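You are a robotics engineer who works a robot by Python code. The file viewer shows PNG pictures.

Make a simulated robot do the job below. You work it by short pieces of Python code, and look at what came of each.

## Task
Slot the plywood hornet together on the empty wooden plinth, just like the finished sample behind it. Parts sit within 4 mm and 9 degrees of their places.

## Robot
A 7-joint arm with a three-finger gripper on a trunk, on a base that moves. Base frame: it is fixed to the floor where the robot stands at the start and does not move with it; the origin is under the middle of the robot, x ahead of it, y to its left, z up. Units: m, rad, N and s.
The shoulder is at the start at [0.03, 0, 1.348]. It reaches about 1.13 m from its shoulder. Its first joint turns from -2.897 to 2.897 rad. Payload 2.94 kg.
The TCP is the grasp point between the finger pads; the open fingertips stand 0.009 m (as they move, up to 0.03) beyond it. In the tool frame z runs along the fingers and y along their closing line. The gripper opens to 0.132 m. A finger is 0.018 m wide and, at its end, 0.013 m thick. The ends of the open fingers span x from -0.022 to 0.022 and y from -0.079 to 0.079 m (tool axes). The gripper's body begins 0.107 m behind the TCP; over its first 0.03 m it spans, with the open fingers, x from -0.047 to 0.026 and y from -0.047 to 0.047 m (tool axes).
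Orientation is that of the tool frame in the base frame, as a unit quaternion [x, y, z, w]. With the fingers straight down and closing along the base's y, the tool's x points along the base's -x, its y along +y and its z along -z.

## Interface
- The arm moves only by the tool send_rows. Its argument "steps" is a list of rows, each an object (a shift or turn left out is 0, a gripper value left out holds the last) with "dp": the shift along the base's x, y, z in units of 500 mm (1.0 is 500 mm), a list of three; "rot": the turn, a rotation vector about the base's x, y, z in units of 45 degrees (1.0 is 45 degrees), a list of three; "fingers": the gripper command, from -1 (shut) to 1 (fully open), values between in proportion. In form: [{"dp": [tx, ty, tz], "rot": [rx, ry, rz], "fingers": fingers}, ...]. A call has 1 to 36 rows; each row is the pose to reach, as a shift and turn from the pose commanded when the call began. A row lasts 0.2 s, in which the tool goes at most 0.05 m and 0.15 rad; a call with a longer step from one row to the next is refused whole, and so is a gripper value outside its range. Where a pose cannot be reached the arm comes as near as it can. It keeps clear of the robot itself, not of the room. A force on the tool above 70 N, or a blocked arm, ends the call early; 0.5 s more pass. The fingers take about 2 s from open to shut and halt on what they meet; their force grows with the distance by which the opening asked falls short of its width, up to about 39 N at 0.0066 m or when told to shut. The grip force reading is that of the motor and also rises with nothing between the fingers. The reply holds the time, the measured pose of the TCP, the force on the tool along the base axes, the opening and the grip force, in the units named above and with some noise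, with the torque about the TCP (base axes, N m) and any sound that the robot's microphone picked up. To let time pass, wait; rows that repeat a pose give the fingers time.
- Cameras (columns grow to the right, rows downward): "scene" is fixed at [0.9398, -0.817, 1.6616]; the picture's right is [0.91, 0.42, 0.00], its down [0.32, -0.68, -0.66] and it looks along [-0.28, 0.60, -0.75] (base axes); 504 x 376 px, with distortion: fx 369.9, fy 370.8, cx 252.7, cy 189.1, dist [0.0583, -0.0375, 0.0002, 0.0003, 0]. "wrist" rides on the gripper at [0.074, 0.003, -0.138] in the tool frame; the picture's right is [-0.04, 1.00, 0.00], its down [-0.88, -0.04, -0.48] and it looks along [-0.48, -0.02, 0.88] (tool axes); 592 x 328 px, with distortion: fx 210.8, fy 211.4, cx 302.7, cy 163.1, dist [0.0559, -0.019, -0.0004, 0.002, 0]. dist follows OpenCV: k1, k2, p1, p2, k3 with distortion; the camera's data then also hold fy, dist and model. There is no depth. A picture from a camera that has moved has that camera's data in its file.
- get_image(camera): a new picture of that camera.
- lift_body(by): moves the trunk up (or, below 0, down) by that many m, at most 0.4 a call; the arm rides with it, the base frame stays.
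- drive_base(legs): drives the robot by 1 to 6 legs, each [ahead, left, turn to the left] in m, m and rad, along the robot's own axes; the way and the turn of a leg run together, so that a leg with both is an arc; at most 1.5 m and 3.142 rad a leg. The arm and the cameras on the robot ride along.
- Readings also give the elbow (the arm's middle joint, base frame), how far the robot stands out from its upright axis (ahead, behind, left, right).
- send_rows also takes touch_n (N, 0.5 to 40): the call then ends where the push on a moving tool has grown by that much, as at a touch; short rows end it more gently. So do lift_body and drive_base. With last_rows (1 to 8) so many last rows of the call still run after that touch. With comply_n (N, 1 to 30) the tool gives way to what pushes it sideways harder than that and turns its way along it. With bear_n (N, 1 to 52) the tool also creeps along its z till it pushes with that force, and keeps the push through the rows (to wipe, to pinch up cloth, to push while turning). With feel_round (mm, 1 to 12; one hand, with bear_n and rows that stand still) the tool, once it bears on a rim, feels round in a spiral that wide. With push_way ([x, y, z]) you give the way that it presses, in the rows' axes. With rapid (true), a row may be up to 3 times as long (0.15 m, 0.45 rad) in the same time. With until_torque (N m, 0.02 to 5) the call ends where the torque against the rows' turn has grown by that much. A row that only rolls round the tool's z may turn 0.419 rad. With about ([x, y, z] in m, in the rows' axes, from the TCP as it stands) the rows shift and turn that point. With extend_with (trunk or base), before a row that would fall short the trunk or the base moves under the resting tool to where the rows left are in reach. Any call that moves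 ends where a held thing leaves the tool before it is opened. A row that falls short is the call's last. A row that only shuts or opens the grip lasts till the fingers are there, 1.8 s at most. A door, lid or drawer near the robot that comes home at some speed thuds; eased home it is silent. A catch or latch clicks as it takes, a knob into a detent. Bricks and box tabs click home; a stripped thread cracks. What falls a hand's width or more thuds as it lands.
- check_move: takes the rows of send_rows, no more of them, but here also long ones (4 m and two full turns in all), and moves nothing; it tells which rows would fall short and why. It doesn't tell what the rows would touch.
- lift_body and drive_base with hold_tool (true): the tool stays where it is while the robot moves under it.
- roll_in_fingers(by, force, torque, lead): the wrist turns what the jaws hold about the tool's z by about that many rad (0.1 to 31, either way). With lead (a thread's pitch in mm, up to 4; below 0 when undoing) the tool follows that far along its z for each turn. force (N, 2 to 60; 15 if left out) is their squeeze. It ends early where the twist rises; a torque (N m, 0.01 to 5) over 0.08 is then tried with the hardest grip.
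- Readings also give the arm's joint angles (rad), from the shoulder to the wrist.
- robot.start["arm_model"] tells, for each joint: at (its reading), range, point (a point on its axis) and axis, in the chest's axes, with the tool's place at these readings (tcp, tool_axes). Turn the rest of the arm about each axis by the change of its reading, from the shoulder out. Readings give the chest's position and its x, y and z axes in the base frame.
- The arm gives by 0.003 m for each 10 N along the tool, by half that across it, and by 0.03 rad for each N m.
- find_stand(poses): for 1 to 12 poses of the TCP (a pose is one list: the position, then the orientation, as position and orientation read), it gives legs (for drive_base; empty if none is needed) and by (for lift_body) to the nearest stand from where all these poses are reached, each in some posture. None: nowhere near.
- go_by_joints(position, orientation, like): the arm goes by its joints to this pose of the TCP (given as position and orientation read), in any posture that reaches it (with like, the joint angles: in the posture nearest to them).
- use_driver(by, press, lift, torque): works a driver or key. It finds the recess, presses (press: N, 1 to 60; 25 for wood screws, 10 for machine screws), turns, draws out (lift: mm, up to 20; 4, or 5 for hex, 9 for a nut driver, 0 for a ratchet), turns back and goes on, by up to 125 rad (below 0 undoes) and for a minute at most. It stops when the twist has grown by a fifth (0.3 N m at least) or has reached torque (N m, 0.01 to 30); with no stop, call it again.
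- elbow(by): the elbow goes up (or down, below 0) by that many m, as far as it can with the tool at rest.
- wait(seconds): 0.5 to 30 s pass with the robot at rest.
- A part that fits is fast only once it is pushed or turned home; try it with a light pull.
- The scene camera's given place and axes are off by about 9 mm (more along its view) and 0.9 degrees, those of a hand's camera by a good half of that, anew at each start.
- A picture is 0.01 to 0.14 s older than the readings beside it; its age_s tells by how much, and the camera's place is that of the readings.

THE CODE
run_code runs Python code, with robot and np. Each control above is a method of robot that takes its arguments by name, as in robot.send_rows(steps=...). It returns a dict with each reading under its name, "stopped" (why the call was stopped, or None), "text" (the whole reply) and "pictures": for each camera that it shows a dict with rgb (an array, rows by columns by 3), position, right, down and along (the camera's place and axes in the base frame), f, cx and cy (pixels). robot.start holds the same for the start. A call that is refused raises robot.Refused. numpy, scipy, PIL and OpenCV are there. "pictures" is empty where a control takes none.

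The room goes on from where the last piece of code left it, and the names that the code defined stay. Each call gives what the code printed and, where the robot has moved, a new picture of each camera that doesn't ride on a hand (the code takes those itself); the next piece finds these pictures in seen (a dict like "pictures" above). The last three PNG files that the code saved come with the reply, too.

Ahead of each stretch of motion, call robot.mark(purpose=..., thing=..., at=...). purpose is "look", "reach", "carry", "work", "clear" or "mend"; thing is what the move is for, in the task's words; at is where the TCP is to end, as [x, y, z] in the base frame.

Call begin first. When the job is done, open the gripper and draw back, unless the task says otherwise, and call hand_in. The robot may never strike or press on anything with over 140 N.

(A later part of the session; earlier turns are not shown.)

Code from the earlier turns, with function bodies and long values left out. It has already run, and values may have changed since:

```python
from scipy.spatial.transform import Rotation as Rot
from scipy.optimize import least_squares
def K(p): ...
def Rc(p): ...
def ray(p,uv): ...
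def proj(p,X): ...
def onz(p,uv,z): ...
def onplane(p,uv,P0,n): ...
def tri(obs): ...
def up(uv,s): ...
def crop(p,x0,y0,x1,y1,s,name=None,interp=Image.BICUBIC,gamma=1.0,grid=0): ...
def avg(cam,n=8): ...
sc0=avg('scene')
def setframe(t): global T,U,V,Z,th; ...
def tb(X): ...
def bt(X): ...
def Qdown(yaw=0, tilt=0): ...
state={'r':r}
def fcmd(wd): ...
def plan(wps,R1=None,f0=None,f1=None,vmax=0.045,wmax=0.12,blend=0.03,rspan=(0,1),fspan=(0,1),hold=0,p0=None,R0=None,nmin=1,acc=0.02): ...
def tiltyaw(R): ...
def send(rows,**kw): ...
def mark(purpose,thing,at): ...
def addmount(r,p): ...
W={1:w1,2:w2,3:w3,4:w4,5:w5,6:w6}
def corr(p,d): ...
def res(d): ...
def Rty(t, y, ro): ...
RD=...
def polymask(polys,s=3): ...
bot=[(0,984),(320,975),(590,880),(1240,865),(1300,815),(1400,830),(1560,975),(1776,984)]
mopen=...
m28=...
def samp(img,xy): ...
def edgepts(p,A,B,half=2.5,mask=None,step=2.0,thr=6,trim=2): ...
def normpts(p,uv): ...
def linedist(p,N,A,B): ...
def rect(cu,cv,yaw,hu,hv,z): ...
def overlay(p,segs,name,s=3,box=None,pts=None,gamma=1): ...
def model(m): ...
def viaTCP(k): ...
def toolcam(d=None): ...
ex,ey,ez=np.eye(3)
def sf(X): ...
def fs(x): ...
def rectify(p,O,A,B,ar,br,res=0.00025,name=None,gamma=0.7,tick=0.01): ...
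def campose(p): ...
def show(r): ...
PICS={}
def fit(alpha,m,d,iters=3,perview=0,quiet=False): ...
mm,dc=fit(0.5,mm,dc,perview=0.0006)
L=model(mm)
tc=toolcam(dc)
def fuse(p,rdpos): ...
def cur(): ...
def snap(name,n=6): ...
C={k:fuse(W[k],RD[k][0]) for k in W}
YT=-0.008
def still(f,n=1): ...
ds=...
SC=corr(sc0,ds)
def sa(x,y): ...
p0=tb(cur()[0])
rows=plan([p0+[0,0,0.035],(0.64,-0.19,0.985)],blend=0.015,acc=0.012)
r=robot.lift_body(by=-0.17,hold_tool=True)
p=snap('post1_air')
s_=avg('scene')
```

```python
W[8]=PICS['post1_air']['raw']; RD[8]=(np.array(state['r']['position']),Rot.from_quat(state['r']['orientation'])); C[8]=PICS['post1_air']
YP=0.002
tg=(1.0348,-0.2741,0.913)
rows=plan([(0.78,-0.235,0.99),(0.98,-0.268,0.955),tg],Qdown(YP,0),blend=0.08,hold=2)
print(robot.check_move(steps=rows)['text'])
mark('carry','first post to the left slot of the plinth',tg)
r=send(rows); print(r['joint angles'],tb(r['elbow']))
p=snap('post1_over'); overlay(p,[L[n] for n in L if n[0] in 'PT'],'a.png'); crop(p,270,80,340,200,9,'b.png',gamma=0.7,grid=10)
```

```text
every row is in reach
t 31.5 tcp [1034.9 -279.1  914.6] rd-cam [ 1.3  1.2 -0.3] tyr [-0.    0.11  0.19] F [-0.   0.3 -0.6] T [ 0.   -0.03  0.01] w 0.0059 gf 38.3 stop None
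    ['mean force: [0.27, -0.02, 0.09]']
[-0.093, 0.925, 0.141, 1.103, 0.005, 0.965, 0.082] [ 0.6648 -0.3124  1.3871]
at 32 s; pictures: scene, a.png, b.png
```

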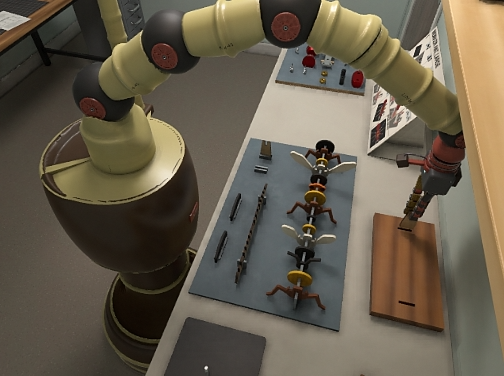

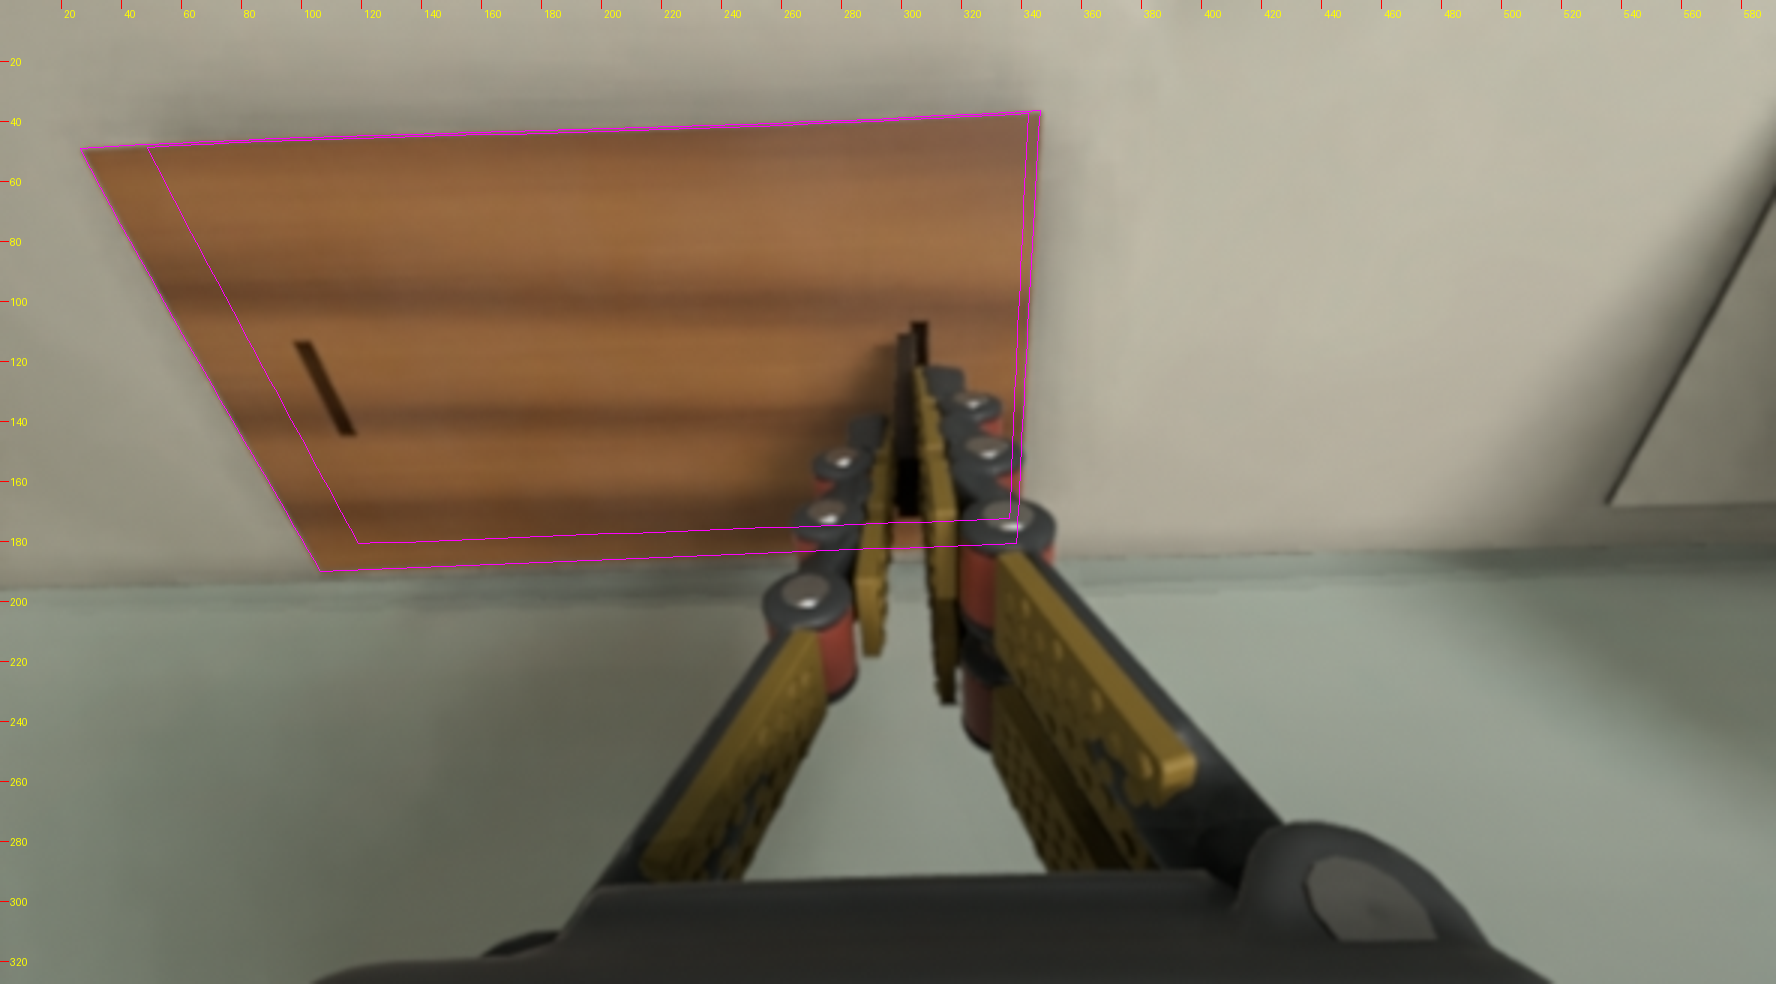

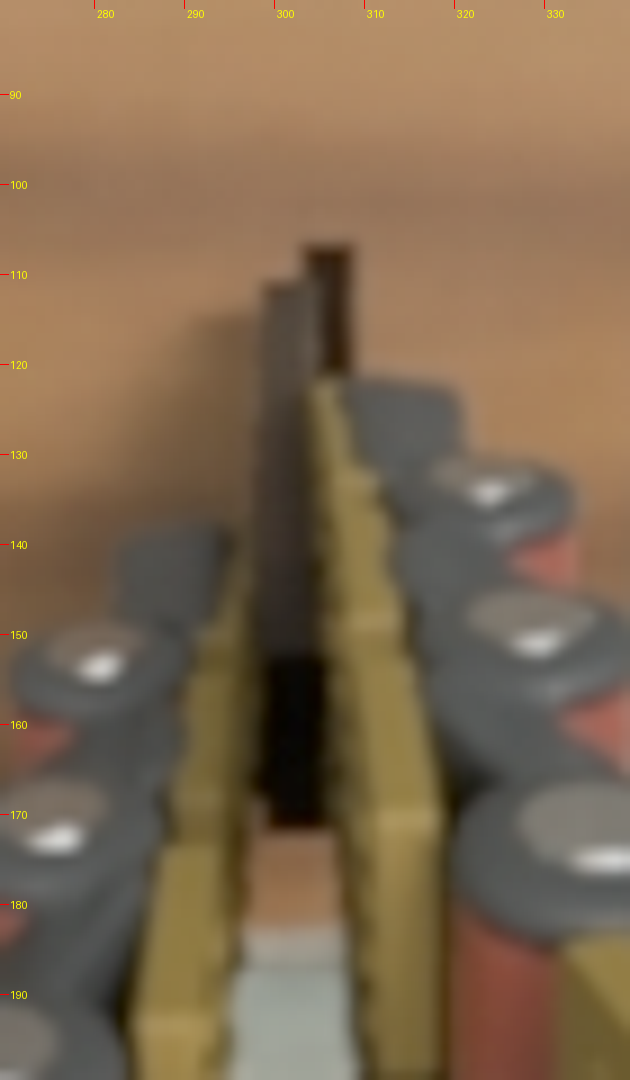

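```python
print(state['r']['chest position'],state['r']['chest axes'],state['r']['robot x, y, heading'])
m6=polymask([[(890,330),(920,330),(965,362),(1025,440),(1060,520),(1290,820),(1500,900),(990,880),(935,700),(865,660),(745,885),(570,900),(760,600),(795,510),(815,450),(845,415),(890,410)],bot])
def locate(p,names,mask=m6,half=2.5,sr=0.0015,Ls=None,verbose=True,extra=None):
    Ls=Ls or L; e=np.zeros(6)
    def cam(e):
        q=dict(p); dR=Rot.from_rotvec(e[3:]); tp=p['tp']
        q['position']=tp+e[:3]+dR.apply(p['position']-tp); R2=dR.as_matrix()@Rc(p); q['right'],q['down'],q['along']=R2.T; q['tp']=tp+e[:3]; q['tR']=dR*p['tR']; return q
    for it in range(2):
        E=[(n,edgepts(cam(e),*Ls[n],half=half if it==0 else 1.2,mask=mask,trim=4)) for n in names]
        E=[(n,normpts(p,uv)) for n,uv in E if len(uv)>3]
        def f(e):
            q=cam(e); o=[linedist(q,N,*Ls[n]) for n,N in E]
            return np.concatenate([np.sign(a)*np.sqrt(np.log1p((a/0.3)**2))*min(1,np.sqrt(10/len(a))) for a in o]+[e[:3]/0.0012,e[3:]/sr])
        e=least_squares(f,e,x_scale=0.001).x
    q=cam(e)
    if verbose: print('loc shift',(tb(e[:3])*1000).round(2),'rot',np.degrees(tb(e[3:])).round(2),'tcp',(tb(q['tp'])*1000).round(1),[(n,len(N),round(float(np.median(linedist(q,N,*Ls[n]))),2)) for n,N in E])
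    return q
p=PICS['post1_over']; q=locate(p,['P0','P1','P2','P3'])
print(tb(onz(q,[(306,106.7),(100.3,113.3),(115.5,144.6)],mm[5])))
ft=onplane(tc,[(301.5,110.7)],[0,0,0.0786],ez)[0]; print(ft, tb(q['tp']+q['tR'].apply(ft)))
crop(p,85,100,135,155,14,'a.png',gamma=0.7,grid=5)
```

```text
[0.3081, -0.2935, 1.1808] [[0.9845, 0.1755, -0.0066], [-0.1755, 0.9845, -0.0015], [0.0062, 0.0026, 1.0]] [0.2991, -0.2953, 0.172]
loc shift [-0.43 -0.54 -0.62] rot [-0.01  0.01  0.03] tcp [1034.5 -279.7  914. ] [('P0', 157, 0.0), ('P1', 49, 0.01), ('P2', 72, -0.0), ('P3', 77, 0.0)]
[[ 1.0164 -0.2745  0.8223]
 [ 1.0166 -0.4942  0.8223]
 [ 1.0526 -0.4947  0.8223]]
[0.0174 0.     0.0786] [ 1.0171 -0.2795  0.8354]
at 32 s; pictures: a.png
```

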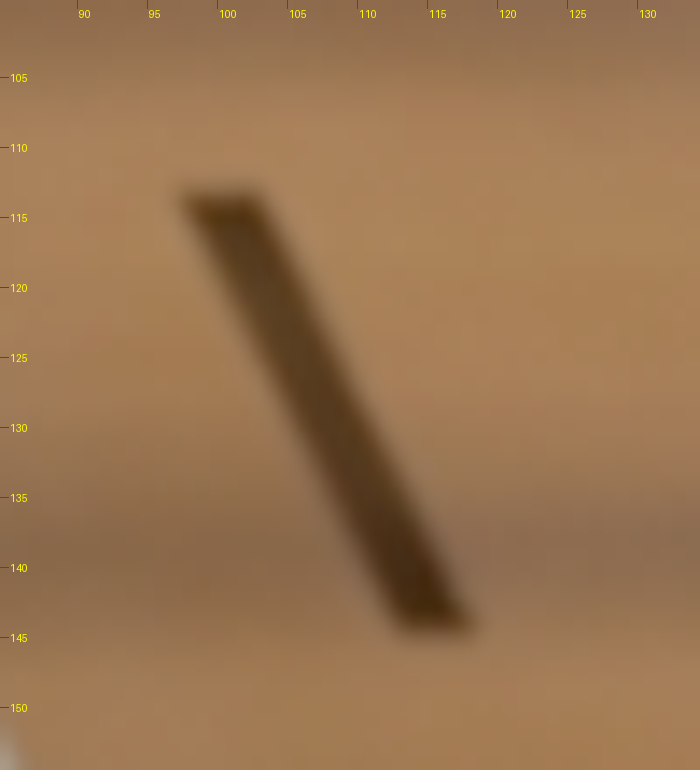

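```python
def rel(q,wps,R1=None,**kw): return plan(wps,R1,p0=q['tp'],R0=q['tR'],**kw)
tg=(1.0342,-0.2745,0.903)
rows=rel(q,[tg],Qdown(YP,0),acc=0.005,hold=2)
r=send(rows)
p=snap('post1_near'); q=locate(p,['P0','P1','P2','P3']); print(tb(q['tp']+q['tR'].apply(ft))); crop(p,280,90,330,150,14,'b.png',gamma=0.7,grid=5)
```

```text
t 32.6 tcp [1034.5 -270.2  903.3] rd-cam [ 1.1 -0.   0.5] tyr [-0.07  0.07  0.19] F [-0.6  0.2  0.5] T [ 0.01 -0.03  0.01] w 0.0059 gf 38.0 stop None
    ['mean force: [0.1, 0.11, -0.22]']
loc shift [-1.22 -0.51 -1.15] rot [0.   0.02 0.07] tcp [1033.3 -270.7  902.2] [('P0', 164, 0.01), ('P1', 44, -0.01), ('P2', 78, 0.02), ('P3', 81, -0.01)]
[ 1.0158 -0.2704  0.8236]
at 33 s; pictures: scene, b.png
```

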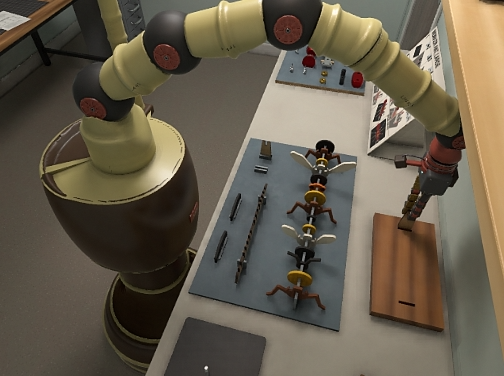

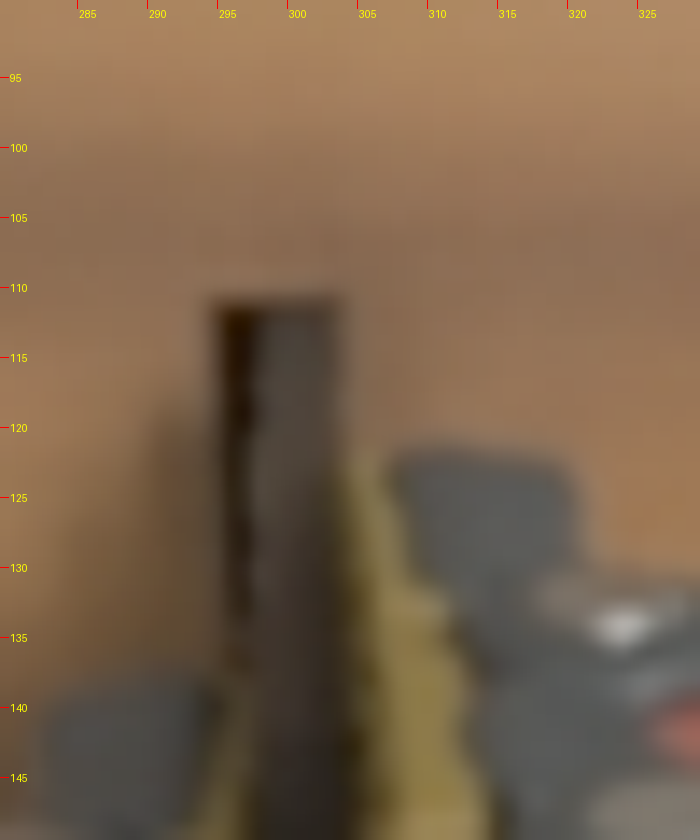

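```python
print(state['r']['chest position'],state['r']['chest axes'])
tg=(1.0342,-0.2746,0.9018)
rows=rel(q,[tg],Qdown(YP,0),acc=0.005,hold=1)
r=send(rows); print(r['chest position'],r['chest axes'])
p=snap('post1_near2'); q=locate(p,['P0','P1','P2','P3']); print(tb(q['tp']+q['tR'].apply(ft))); crop(p,280,90,330,150,14,'b.png',gamma=0.7,grid=5)
```

```text
[0.3084, -0.2933, 1.1808] [[0.9845, 0.1755, -0.0068], [-0.1755, 0.9845, -0.0016], [0.0064, 0.0027, 1.0]]
t 33.4 tcp [1035.5 -272.7  901.2] rd-cam [2.2 1.1 0.4] tyr [-0.15  0.07 -0.31] F [-0.1  0.3  0.3] T [ 0.    0.   -0.02] w 0.0059 gf 37.9 stop None
[0.3084, -0.2933, 1.1808] [[0.9845, 0.1755, -0.0068], [-0.1755, 0.9845, -0.0015], [0.0065, 0.0027, 1.0]]
loc shift [-1.09 -1.76 -0.23] rot [-0.02 -0.03  0.05] tcp [1034.4 -274.4  901. ] [('P0', 164, 0.04), ('P1', 48, -0.04), ('P2', 76, 0.05), ('P3', 81, -0.02)]
[ 1.0169 -0.2749  0.8224]
at 33 s; pictures: scene, b.png
```

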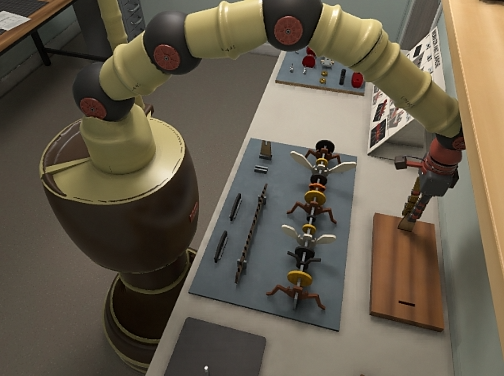

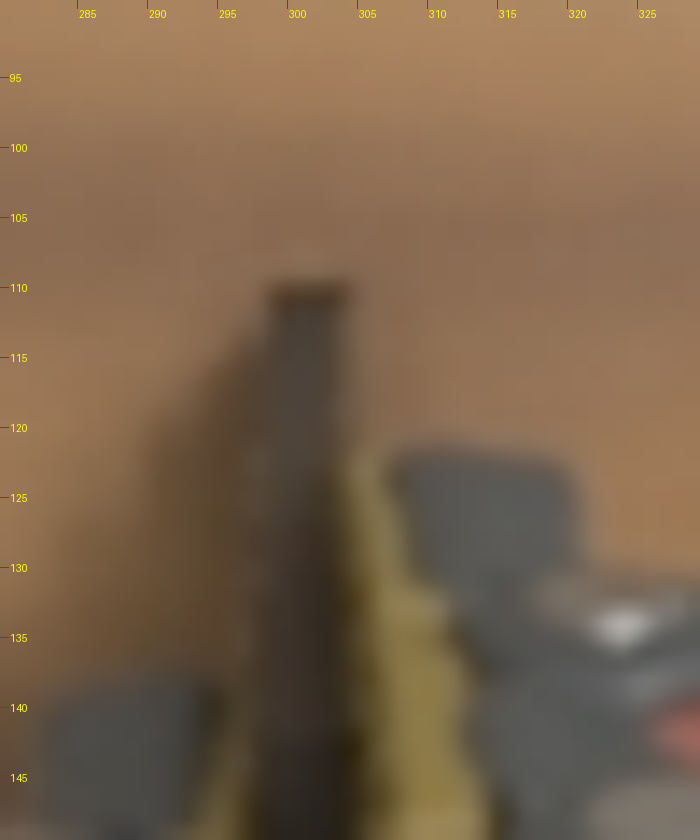

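```python
def line(d,step=0.002,f=None,hold=0,rot=None):
    d=np.array(d,float); n=max(1,int(np.ceil(np.linalg.norm(d)/step-1e-6))); rows=[]
    for i in list(range(1,n+1))+[n]*hold:
        row={'dp':[float(x) for x in bt(d)*i/n/0.5],'rot':[0,0,0] if rot is None else [float(x) for x in np.array(rot)*i/n/(np.pi/4)]}
        if f is not None: row['fingers']=f
        rows.append(row)
    return rows
mark('work','first post into its slot',(1.0342,-0.2746,0.881))
r=send(line((-0.0002,0.0002,-0.022),0.002),touch_n=6)
p=snap('post1_in'); q=locate(p,['P0','P1','P2','P3']); print(tb(q['tp']+q['tR'].apply(ft))); crop(p,280,90,330,180,10,'b.png',gamma=0.7,grid=5)
```

```text
t 36.5 tcp [1035.9 -272.5  882.6] rd-cam [1.4 0.4 0.9] tyr [ 0.06  0.21 -0.27] F [ 1.4 -0.8 -0.1] T [-0.03 -0.09 -0.02] w 0.0059 gf 38.4 stop stopped in row 12: the force on the tool changed by as much as was asked; the commanded pose now lies on the row's line, as far along as the tool got
    ["stopped in row 12: the force on the tool changed by as much as was asked; the commanded pose now lies on the row's line, as far along as the tool got"]
loc shift [-1.19 -1.79  0.3 ] rot [-0.06  0.05 -0.05] tcp [1034.7 -274.3  882.9] [('P0', 171, -0.03), ('P1', 50, 0.03), ('P2', 71, -0.13), ('P3', 71, 0.03)]
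[ 1.0173 -0.2748  0.8043]
at 36 s; pictures: scene, b.png
```

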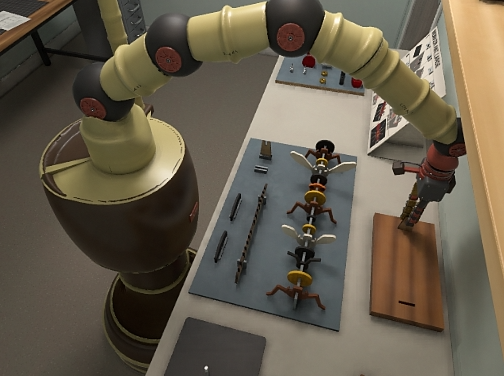

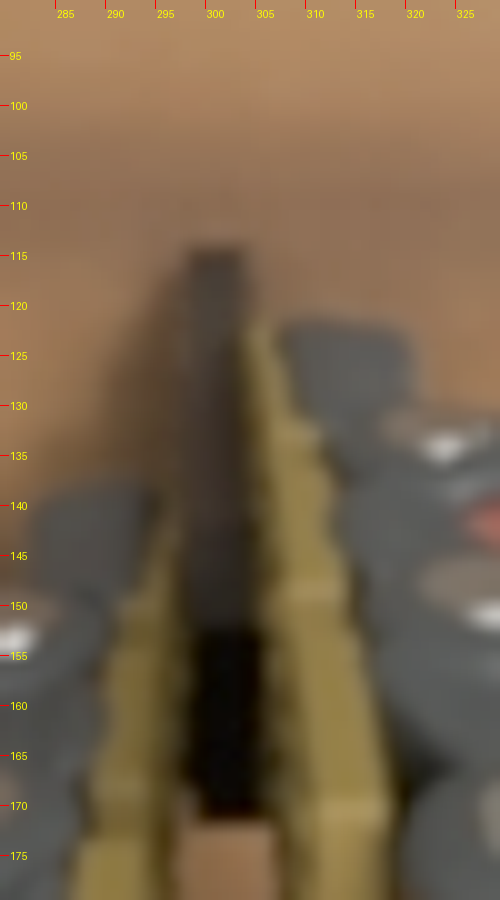

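```python
r=send(line((0,0,-0.007),0.002,hold=2))
p=snap('post1_press'); q=locate(p,['P0','P1','P2','P3']); print(tb(q['tp']+q['tR'].apply(ft))); crop(p,280,90,330,180,10,'b.png',gamma=0.7,grid=5)
```

```text
t 37.9 tcp [1036.1 -272.6  882.5] rd-cam [1.3 0.4 0.9] tyr [ 0.01  0.23 -0.23] F [-2.6  0.6 14.2] T [0.01 0.18 0.01] w 0.0059 gf 38.0 stop None
    ['mean force: [-2.73, 0.03, 12.87]']
loc shift [-1.26 -1.75  0.31] rot [-0.06  0.05 -0.06] tcp [1034.8 -274.3  882.8] [('P0', 170, -0.02), ('P1', 50, 0.05), ('P2', 70, -0.08), ('P3', 70, 0.04)]
[ 1.0174 -0.2748  0.8042]
at 38 s; pictures: scene, b.png
```

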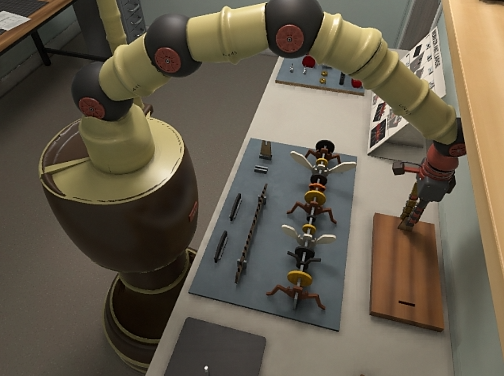

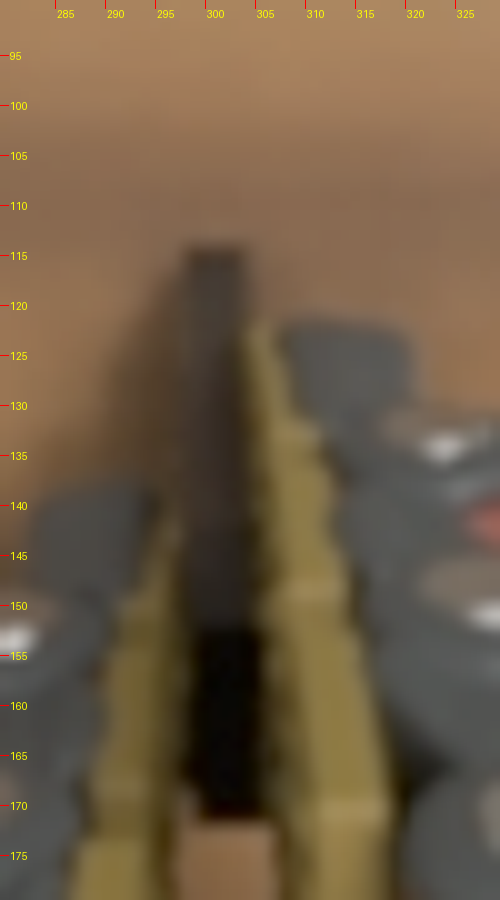

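```python
r=send(line((0,0,0.0082),0.003,hold=2))
p=snap('post1_pull'); q=locate(p,['P0','P1','P2','P3']); print(tb(q['tp']+q['tR'].apply(ft)))
```

```text
t 39.0 tcp [1035.2 -273.6  883.5] rd-cam [0.9 0.9 1. ] tyr [ 0.18  0.09 -0.25] F [ 2.6 -0.5 -1.3] T [-0.01 -0.19  0.01] w 0.0059 gf 38.5 stop None
    ['mean force: [2.01, 1.94, -0.9]']
loc shift [-0.73 -0.97 -0.25] rot [-0.02  0.   -0.08] tcp [1034.5 -274.6  883.3] [('P0', 171, -0.01), ('P1', 50, 0.01), ('P2', 73, -0.05), ('P3', 71, 0.03)]
[ 1.0173 -0.2749  0.8046]
at 39 s; pictures: scene
```

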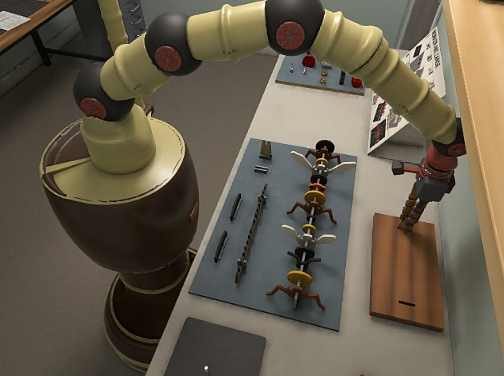

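```python
r=send(line((0,0,0.002),0.002,hold=2))
p=snap('post1_pull'); q=locate(p,['P0','P1','P2','P3']); print(tb(q['tp']+q['tR'].apply(ft)));crop(p,280,90,330,180,10,'b.png',gamma=0.7,grid=5)
```

```text
t 39.7 tcp [1035.3 -272.7  886.5] rd-cam [1.4 0.9 1.1] tyr [ 0.13  0.03 -0.43] F [1.3 1.2 0.4] T [ 0.04 -0.17  0.01] w 0.0059 gf 38.6 stop None
    ['mean force: [2.27, 0.18, -0.64]']
loc shift [-0.72 -1.19 -0.91] rot [-0.01 -0.02 -0.  ] tcp [1034.5 -273.9  885.6] [('P0', 170, 0.01), ('P1', 50, 0.0), ('P2', 79, 0.01), ('P3', 73, -0.0)]
[ 1.0174 -0.2745  0.807 ]
at 40 s; pictures: scene, b.png
```

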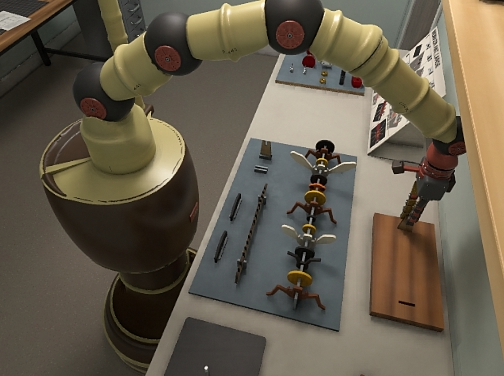

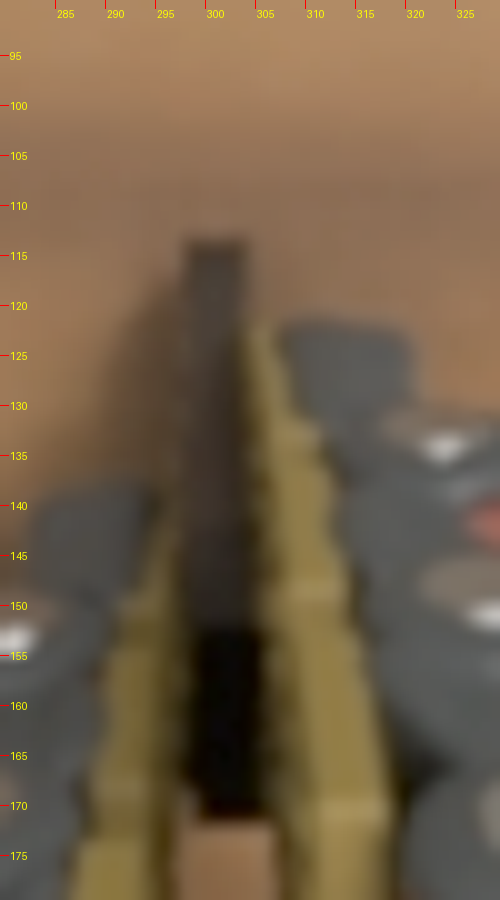

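```python
r=send(line((0,0,-0.017),0.003,hold=2))
p=snap('post1_press2'); q=locate(p,['P0','P1','P2','P3']); print(tb(q['tp']+q['tR'].apply(ft)));crop(p,280,90,330,180,10,'b.png',gamma=0.7,grid=5)
```

```text
t 41.4 tcp [1036.3 -273.9  882.7] rd-cam [1.4 1.3 0.7] tyr [-0.18  0.23 -0.34] F [-6.7  1.  25.8] T [0.06 0.31 0.  ] w 0.0059 gf 39.0 stop None
    ['mean force: [-6.35, -0.54, 25.82]']
loc shift [-1.01 -0.52 -0.38] rot [-0.01 -0.01 -0.15] tcp [1035.3 -274.4  882.3] [('P0', 170, 0.0), ('P1', 51, 0.01), ('P2', 70, -0.01), ('P3', 70, 0.01)]
[ 1.0177 -0.2749  0.8038]
at 41 s; pictures: scene, b.png
```

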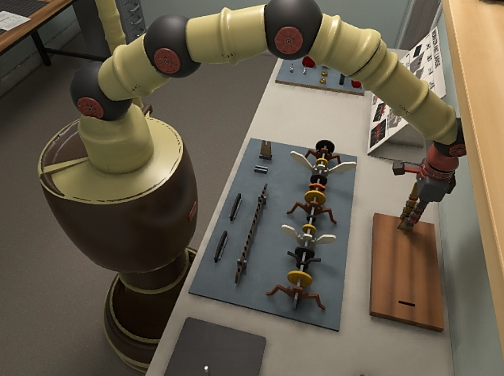

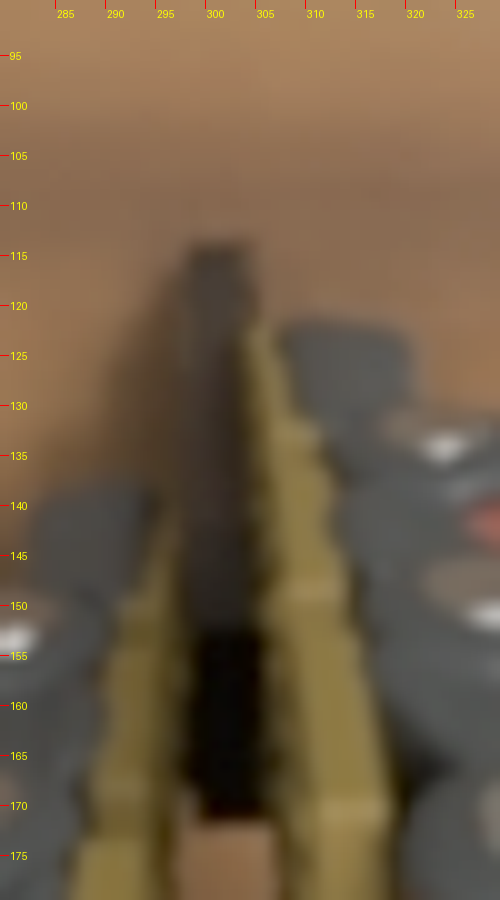

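```python
r=send(line((-0.0005,0,0.0162),0.004,hold=2))
p=snap('post1_pull2'); q=locate(p,['P0','P1','P2','P3']); print(tb(q['tp']+q['tR'].apply(ft)))
```

```text
t 42.9 tcp [1035.1 -273.6  885.2] rd-cam [0.2 0.5 0.9] tyr [ 0.26 -0.01 -0.33] F [ 2.4  0.3 -1.1] T [-0.02 -0.18 -0.02] w 0.0059 gf 38.5 stop None
    ['mean force: [1.95, 0.45, -1.02]']
loc shift [-0.49 -0.54 -0.12] rot [-0.04  0.03  0.  ] tcp [1034.6 -274.1  885.1] [('P0', 170, -0.02), ('P1', 50, 0.02), ('P2', 78, -0.09), ('P3', 73, 0.02)]
[ 1.0175 -0.2746  0.8064]
at 43 s; pictures: scene
```

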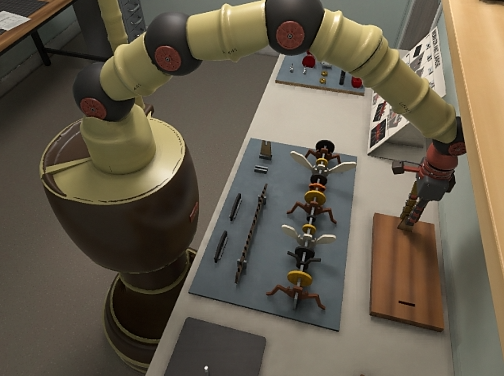

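```python
class Seq:
    def __init__(s): s.p0=CMD['p'].copy(); s.R0=CMD['R']; s.p=s.p0.copy(); s.R=s.R0; s.f=CMD['f']; s.rows=[]
    def _add(s,p,R,f): 
        s.rows.append({'dp':[float(x) for x in bt(p-s.p0)/0.5],'rot':[float(x) for x in (R*s.R0.inv()).as_rotvec()/(np.pi/4)],'fingers':float(f)})
    def path(s,wps,R=None,w=None,**kw):
        f1=s.f if w is None else fcmd(w)
        rows=plan(wps,R,p0=bt(s.p),R0=s.R,f0=s.f,f1=f1,**kw); pa=s.p.copy(); Ra=s.R
        for r in rows:
            s.p=pa+tb(np.array(r['dp'])*0.5); s.R=Rot.from_rotvec(np.array(r['rot'])*np.pi/4)*Ra; s._add(s.p,s.R,r['fingers'])
        s.f=f1; return s
    def lin(s,tg,step=0.002,R=None):
        tg=np.array(tg,float); n=max(1,int(np.ceil(np.linalg.norm(tg-s.p)/step-1e-6))); pa=s.p.copy(); Ra=s.R; rv=np.zeros(3) if R is None else (R*Ra.inv()).as_rotvec()
        for i in range(1,n+1): s.p=pa+(tg-pa)*i/n; s.R=Rot.from_rotvec(rv*i/n)*Ra; s._add(s.p,s.R,s.f)
        return s
    def by(s,d,step=0.002,R=None): return s.lin(s.p+np.array(d),step,R)
    def grip(s,w): s.f=fcmd(w); s._add(s.p,s.R,s.f); return s
    def hold(s,n=1):
        for i in range(n): s._add(s.p,s.R,s.f)
        return s
    def go(s,**kw):
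        r=send(s.rows,**kw); CMD.update(p=s.p.copy(),R=s.R,f=s.f)
        if r['stopped']:
            p,R=cur(); CMD['p'][2]=tb(p)[2]; print('   STOPPED; commanded height taken from the reading')
        return r
def plan_cur_free(): pass
CMD={'p':np.array([1.0343,-0.2742,0.8855]),'R':Qdown(YP,0),'f':-1.0}
mark('clear','first post',(1.0345,-0.2743,0.8828))
Seq().lin((1.0345,-0.2743,0.8826),0.003).grip(0.016).go()
tg=(0.5982,-0.0737,0.915)
mark('reach','second post',tg)
Seq().path([(1.0345,-0.2743,0.955),(0.80,-0.20,0.975),(0.62,-0.085,0.97),tg],Qdown(YT,0),w=0.02,blend=[0.035,0.08,0.05]).go()
p=snap('post2_pre'); crop(p,200,40,420,240,5,'a.png',gamma=0.7,grid=10)
print(tb(onz(p,[(303,160)],0.8765)))
```

```text
t 44.0 tcp [1032.9 -272.5  882.6] rd-cam [1.5 0.6 0.6] tyr [-0.08  0.17 -0.2 ] F [-0.1 -0.4 -0.7] T [-0.03 -0.02  0.  ] w 0.016 gf 0.0 stop None
t 47.7 tcp [597.8 -72.5 917.5] rd-cam [1.7 1.2 0.5] tyr [ 0.05 -0.41 -0.3 ] F [-0.1 -0.5 -0.4] T [-0.   -0.01  0.  ] w 0.02 gf 0.1 stop None
[[ 0.618  -0.0729  0.8765]]
at 48 s; pictures: scene, a.png
```

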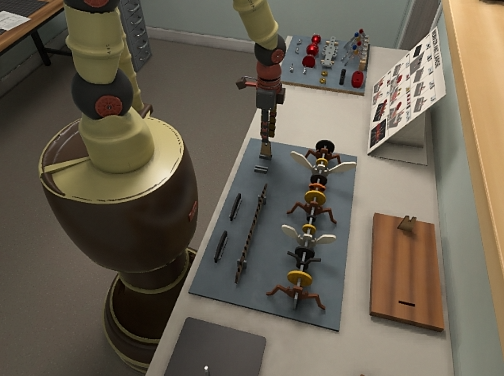

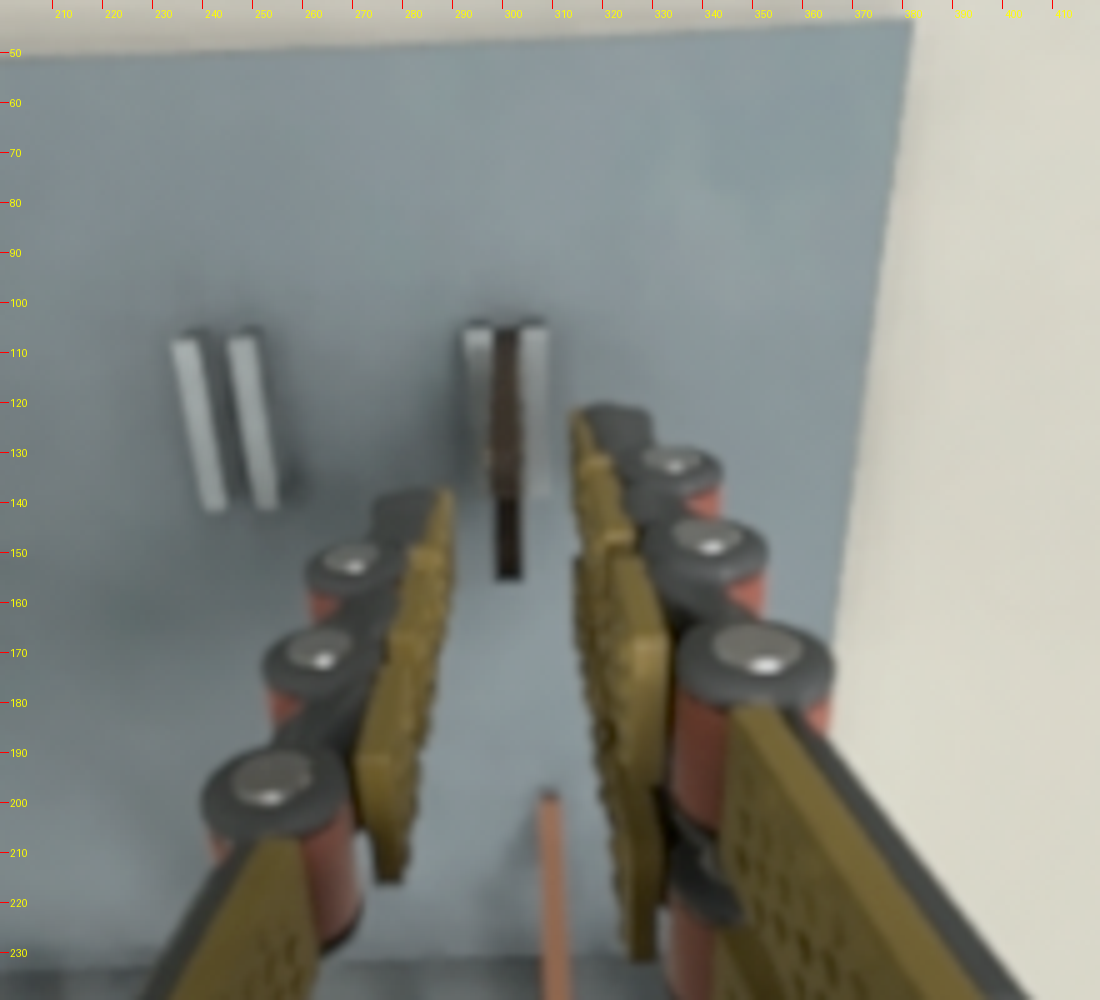

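```python
p=PICS['post2_pre']; q=locate(p,['T0','T1','T2'],mask=m28)
print(tb(onz(p,[(301.3,155.6)],0.8765)),tb(onz(q,[(301.3,155.6)],0.8765)))
tg=(0.5982,-0.0742,0.8828)
mark('reach','second post',tg)
Seq().path([tg],w=0.014,acc=0.008).grip(0).go()
p=snap('post2_grip'); q=locate(p,['T0','T1','T2']); crop(p,270,80,340,200,9,'b.png',gamma=0.7,grid=10)
```

```text
loc shift [-1.6  -0.01 -1.12] rot [-0.06  0.04  0.02] tcp [596.2 -72.5 916.4] [('T0', 188, -0.0), ('T1', 53, -0.0), ('T2', 76, -0.02)]
[[ 0.6132 -0.0743  0.8765]] [[ 0.6111 -0.0743  0.8765]]
t 50.0 tcp [598.9 -71.5 884.2] rd-cam [1.  0.4 0.4] tyr [-0.22 -0.43 -0.62] F [ 0.5 -0.2  0.2] T [-0.04  0.01 -0.01] w 0.006 gf 38.1 stop None
loc shift [-0.85 -0.85  0.35] rot [-0.01 -0.02 -0.02] tcp [598.  -72.4 884.6] [('T0', 194, 0.01), ('T1', 75, 0.0), ('T2', 41, -0.0)]
at 50 s; pictures: scene, b.png
```

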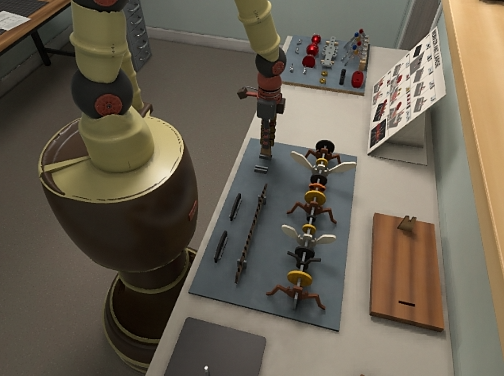

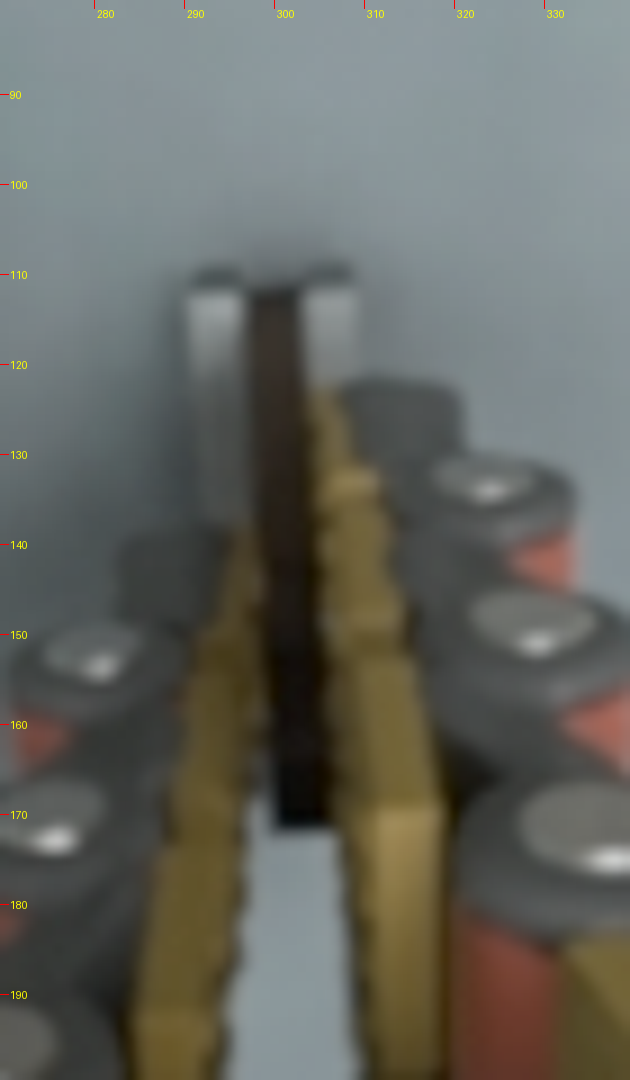

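```python
tg=(1.0345,-0.4945,0.925)
mark('carry','second post to the right slot of the plinth',(1.0345,-0.4945,0.908))
p0=CMD['p']
Seq().path([p0+[0,0,0.04],(0.65,-0.18,0.998),(0.90,-0.41,0.993),(1.025,-0.488,0.955),tg],Qdown(YP,0),blend=[0.02,0.07,0.08,0.03],acc=0.015).go()
Seq().path([(1.0345,-0.4945,0.908)],acc=0.008,hold=1).go()
p=snap('post2_over'); q=locate(p,['P0','P1','P2','P3']); crop(p,280,90,330,180,10,'b.png',gamma=0.7,grid=5); crop(p,0,0,592,328,3,'a.png')
```

```text
t 54.9 tcp [1033.7 -492.2  926.9] rd-cam [1.2 0.3 0.3] tyr [-0.04  0.13 -0.04] F [ 0.1 -0.2  0.2] T [-0.01  0.   -0.04] w 0.006 gf 37.9 stop None
t 55.9 tcp [1034.8 -493.4  908.9] rd-cam [0.8 0.9 0.4] tyr [0.08 0.23 0.08] F [-0.5 -0.2  0.2] T [ 0.01 -0.03  0.  ] w 0.006 gf 38.3 stop None
loc shift [-0.81 -0.79 -0.46] rot [-0.    0.04 -0.03] tcp [1034.  -494.2  908.5] [('P0', 165, -0.02), ('P1', 57, -0.0), ('P2', 74, -0.06), ('P3', 50, 0.03)]
at 56 s; pictures: scene, b.png, a.png
```

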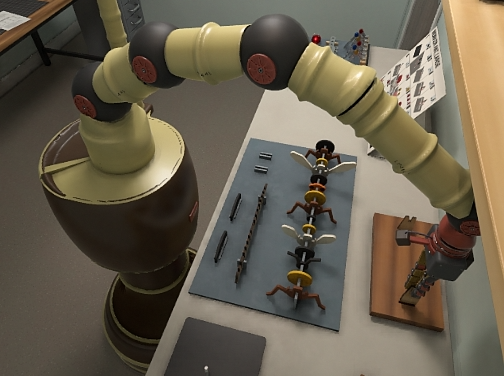

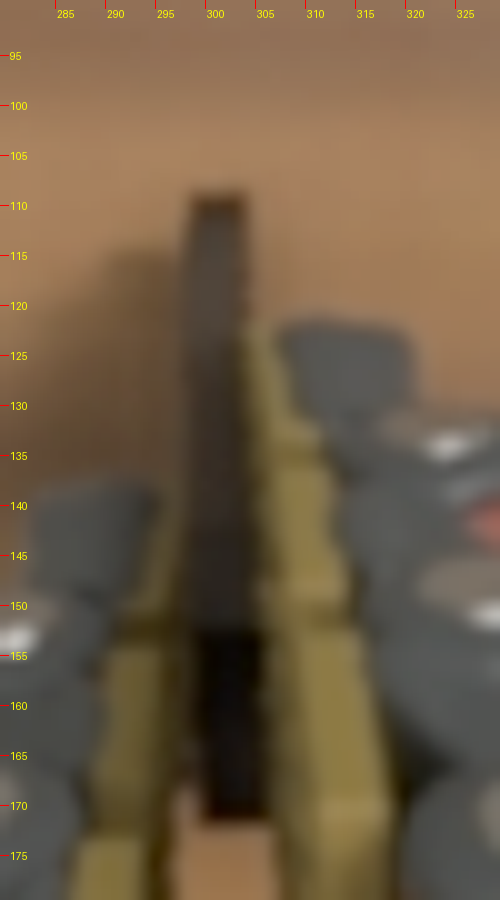

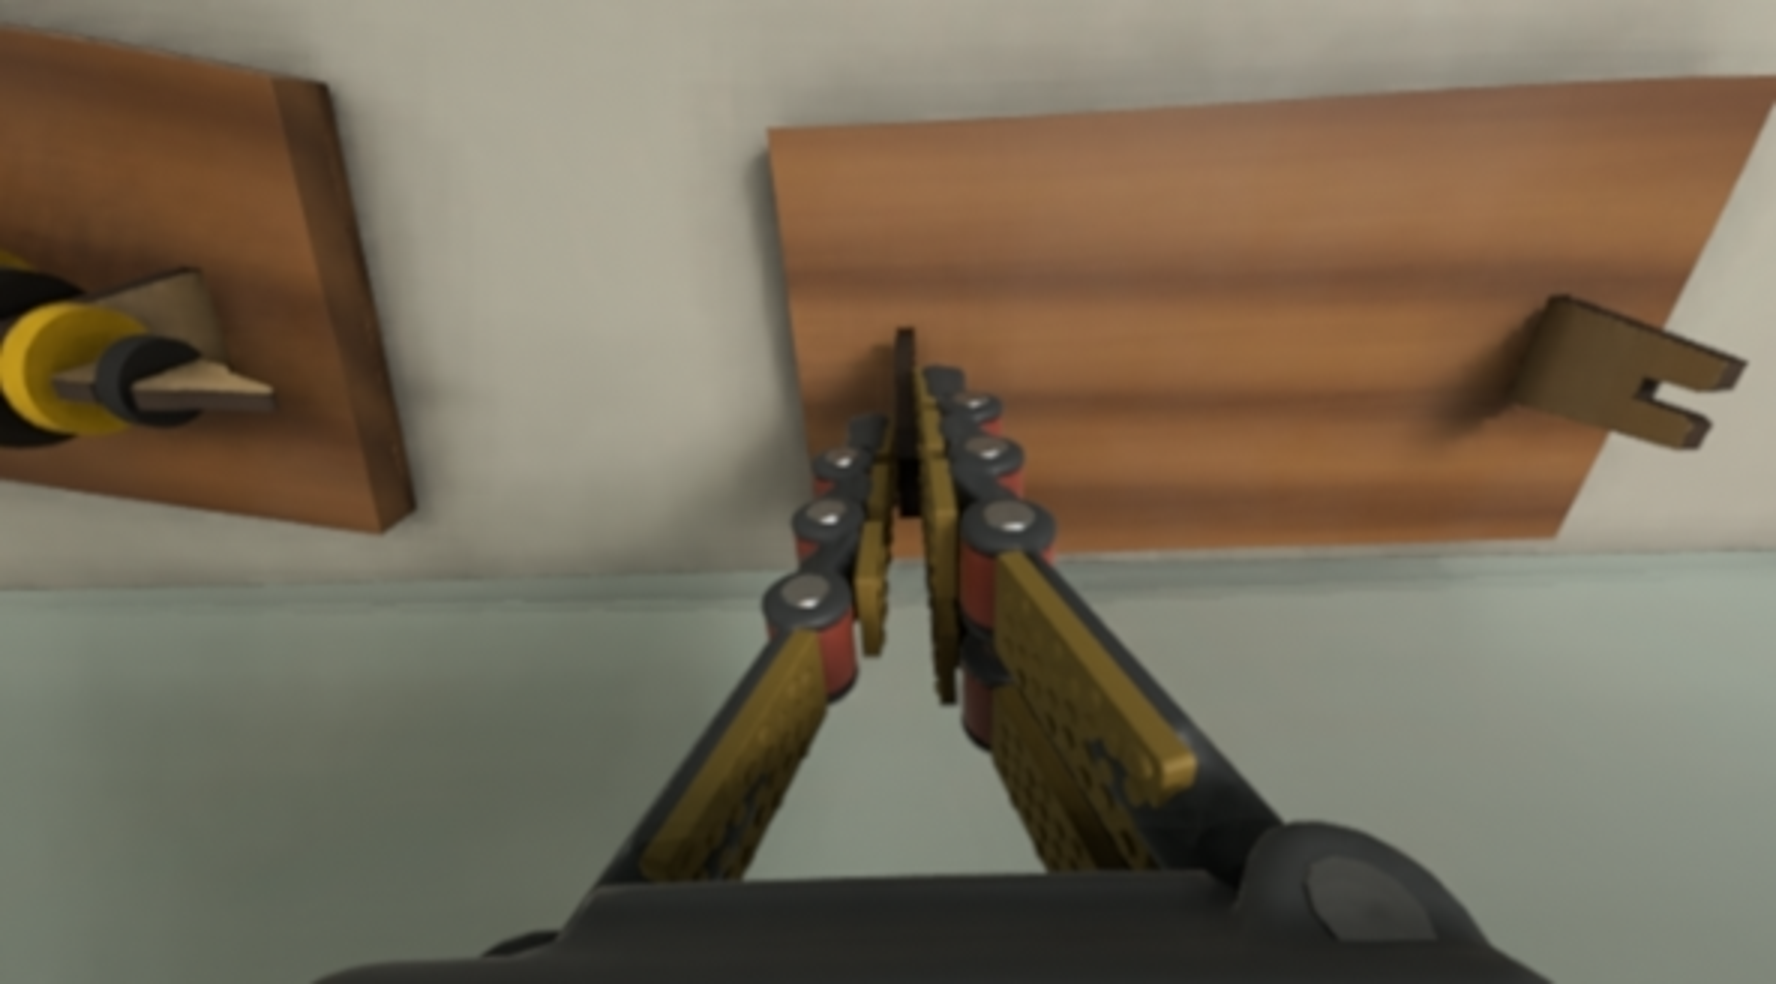

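```python
mark('work','second post into its slot',(1.0348,-0.4945,0.883))
Seq().lin((1.0349,-0.4945,0.904),0.003).lin((1.0349,-0.4945,0.879),0.003).go(touch_n=5)
p=snap('post2_in'); q=locate(p,['P0','P1','P2','P3']); crop(p,280,90,330,180,10,'b.png',gamma=0.7,grid=5)
```

```text
t 58.9 tcp [1034.7 -491.9  883.6] rd-cam [1.8 1.  0.3] tyr [-0.14  0.17 -0.23] F [ 0.7 -2.1  0.5] T [-0.06  0.05  0.01] w 0.006 gf 38.1 stop stopped in row 11: the force on the tool changed by as much as was asked; the commanded pose now lies on the row's line, as far along as the tool got
    ["stopped in row 11: the force on the tool changed by as much as was asked; the commanded pose now lies on the row's line, as far along as the tool got"]
   STOPPED; commanded height taken from the reading
loc shift [ 0.22 -1.1  -0.43] rot [ 0.02  0.   -0.01] tcp [1035.  -493.   883.2] [('P0', 168, -0.03), ('P1', 27, 0.02), ('P2', 80, -0.07), ('P3', 56, 0.05)]
at 59 s; pictures: scene, b.png
```

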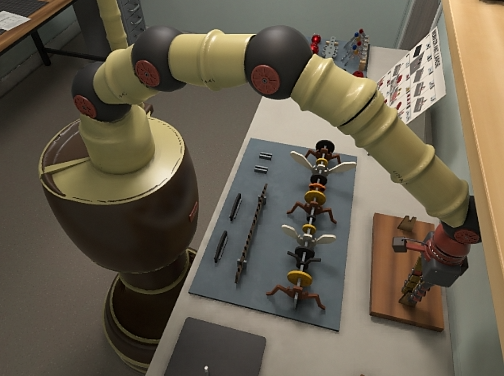

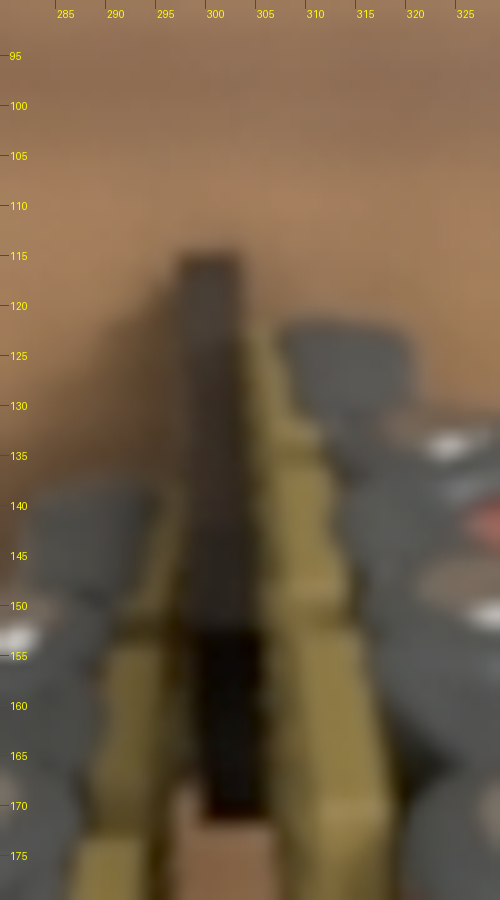

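```python
Q={}
Q[6]=locate(C[6],['T1','T2','T3','P1','P2','P3'],mask=m28); Q[8]=locate(C[8],['T0','T1','T2','T3','P1','P3']); Q[7]=locate(C[7],['T0','T1','T2'],mask=m28); Q[1]=locate(C[1],['T0','T2','T3','M0','M1','M2','M3'],mask=mopen); Q[5]=locate(C[5],['T2','T3','P2','P3'],mask=mopen)
Q[9]=locate(PICS['post2_pre'],['T0','T1','T2'],mask=m28)
crop(Q[8],30,30,310,130,6,'a.png',gamma=0.7,grid=10)
crop(Q[6],40,35,340,80,6,'b.png',gamma=0.7,grid=10)
crop(Q[7],0,100,260,200,7,'c.png',gamma=0.7,grid=10)
```

```text
loc shift [-0.21 -0.13  0.2 ] rot [ 0.05 -0.05  0.02] tcp [ 697.9 -242.6  990.1] [('T1', 85, -0.0), ('T2', 77, -0.07), ('T3', 92, -0.02), ('P1', 21, -0.06), ('P2', 31, 0.11), ('P3', 24, -0.03)]
loc shift [-1.54 -0.78  0.32] rot [-0.03 -0.02  0.02] tcp [ 638.5 -189.8  986.9] [('T0', 159, 0.03), ('T1', 101, -0.01), ('T2', 54, 0.03), ('T3', 81, -0.03), ('P3', 17, 0.05)]
loc shift [-0.64 -0.08  0.06] rot [-0.01 -0.01  0.03] tcp [ 594.4 -139.9  923.8] [('T0', 219, 0.01), ('T1', 86, -0.0), ('T2', 82, -0.0)]
loc shift [ 0.24  0.78 -0.33] rot [-0.04  0.05  0.01] tcp [ 541.7 -780.6 1148.9] [('T0', 96, -0.09), ('T2', 26, -0.11), ('T3', 64, -0.21), ('M0', 62, 0.02), ('M1', 37, -0.08), ('M2', 51, -0.0), ('M3', 37, 0.05)]
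loc shift [ 0.75 -0.09 -0.11] rot [-0.    0.06 -0.03] tcp [ 898.6 -430.8  983.4] [('T2', 196, 0.07), ('T3', 50, 0.07), ('P2', 75, -0.03), ('P3', 35, -0.11)]
loc shift [-1.6  -0.01 -1.12] rot [-0.06  0.04  0.02] tcp [596.2 -72.5 916.4] [('T0', 188, -0.0), ('T1', 53, -0.0), ('T2', 76, -0.02)]
at 59 s; pictures: a.png, b.png, c.png
```

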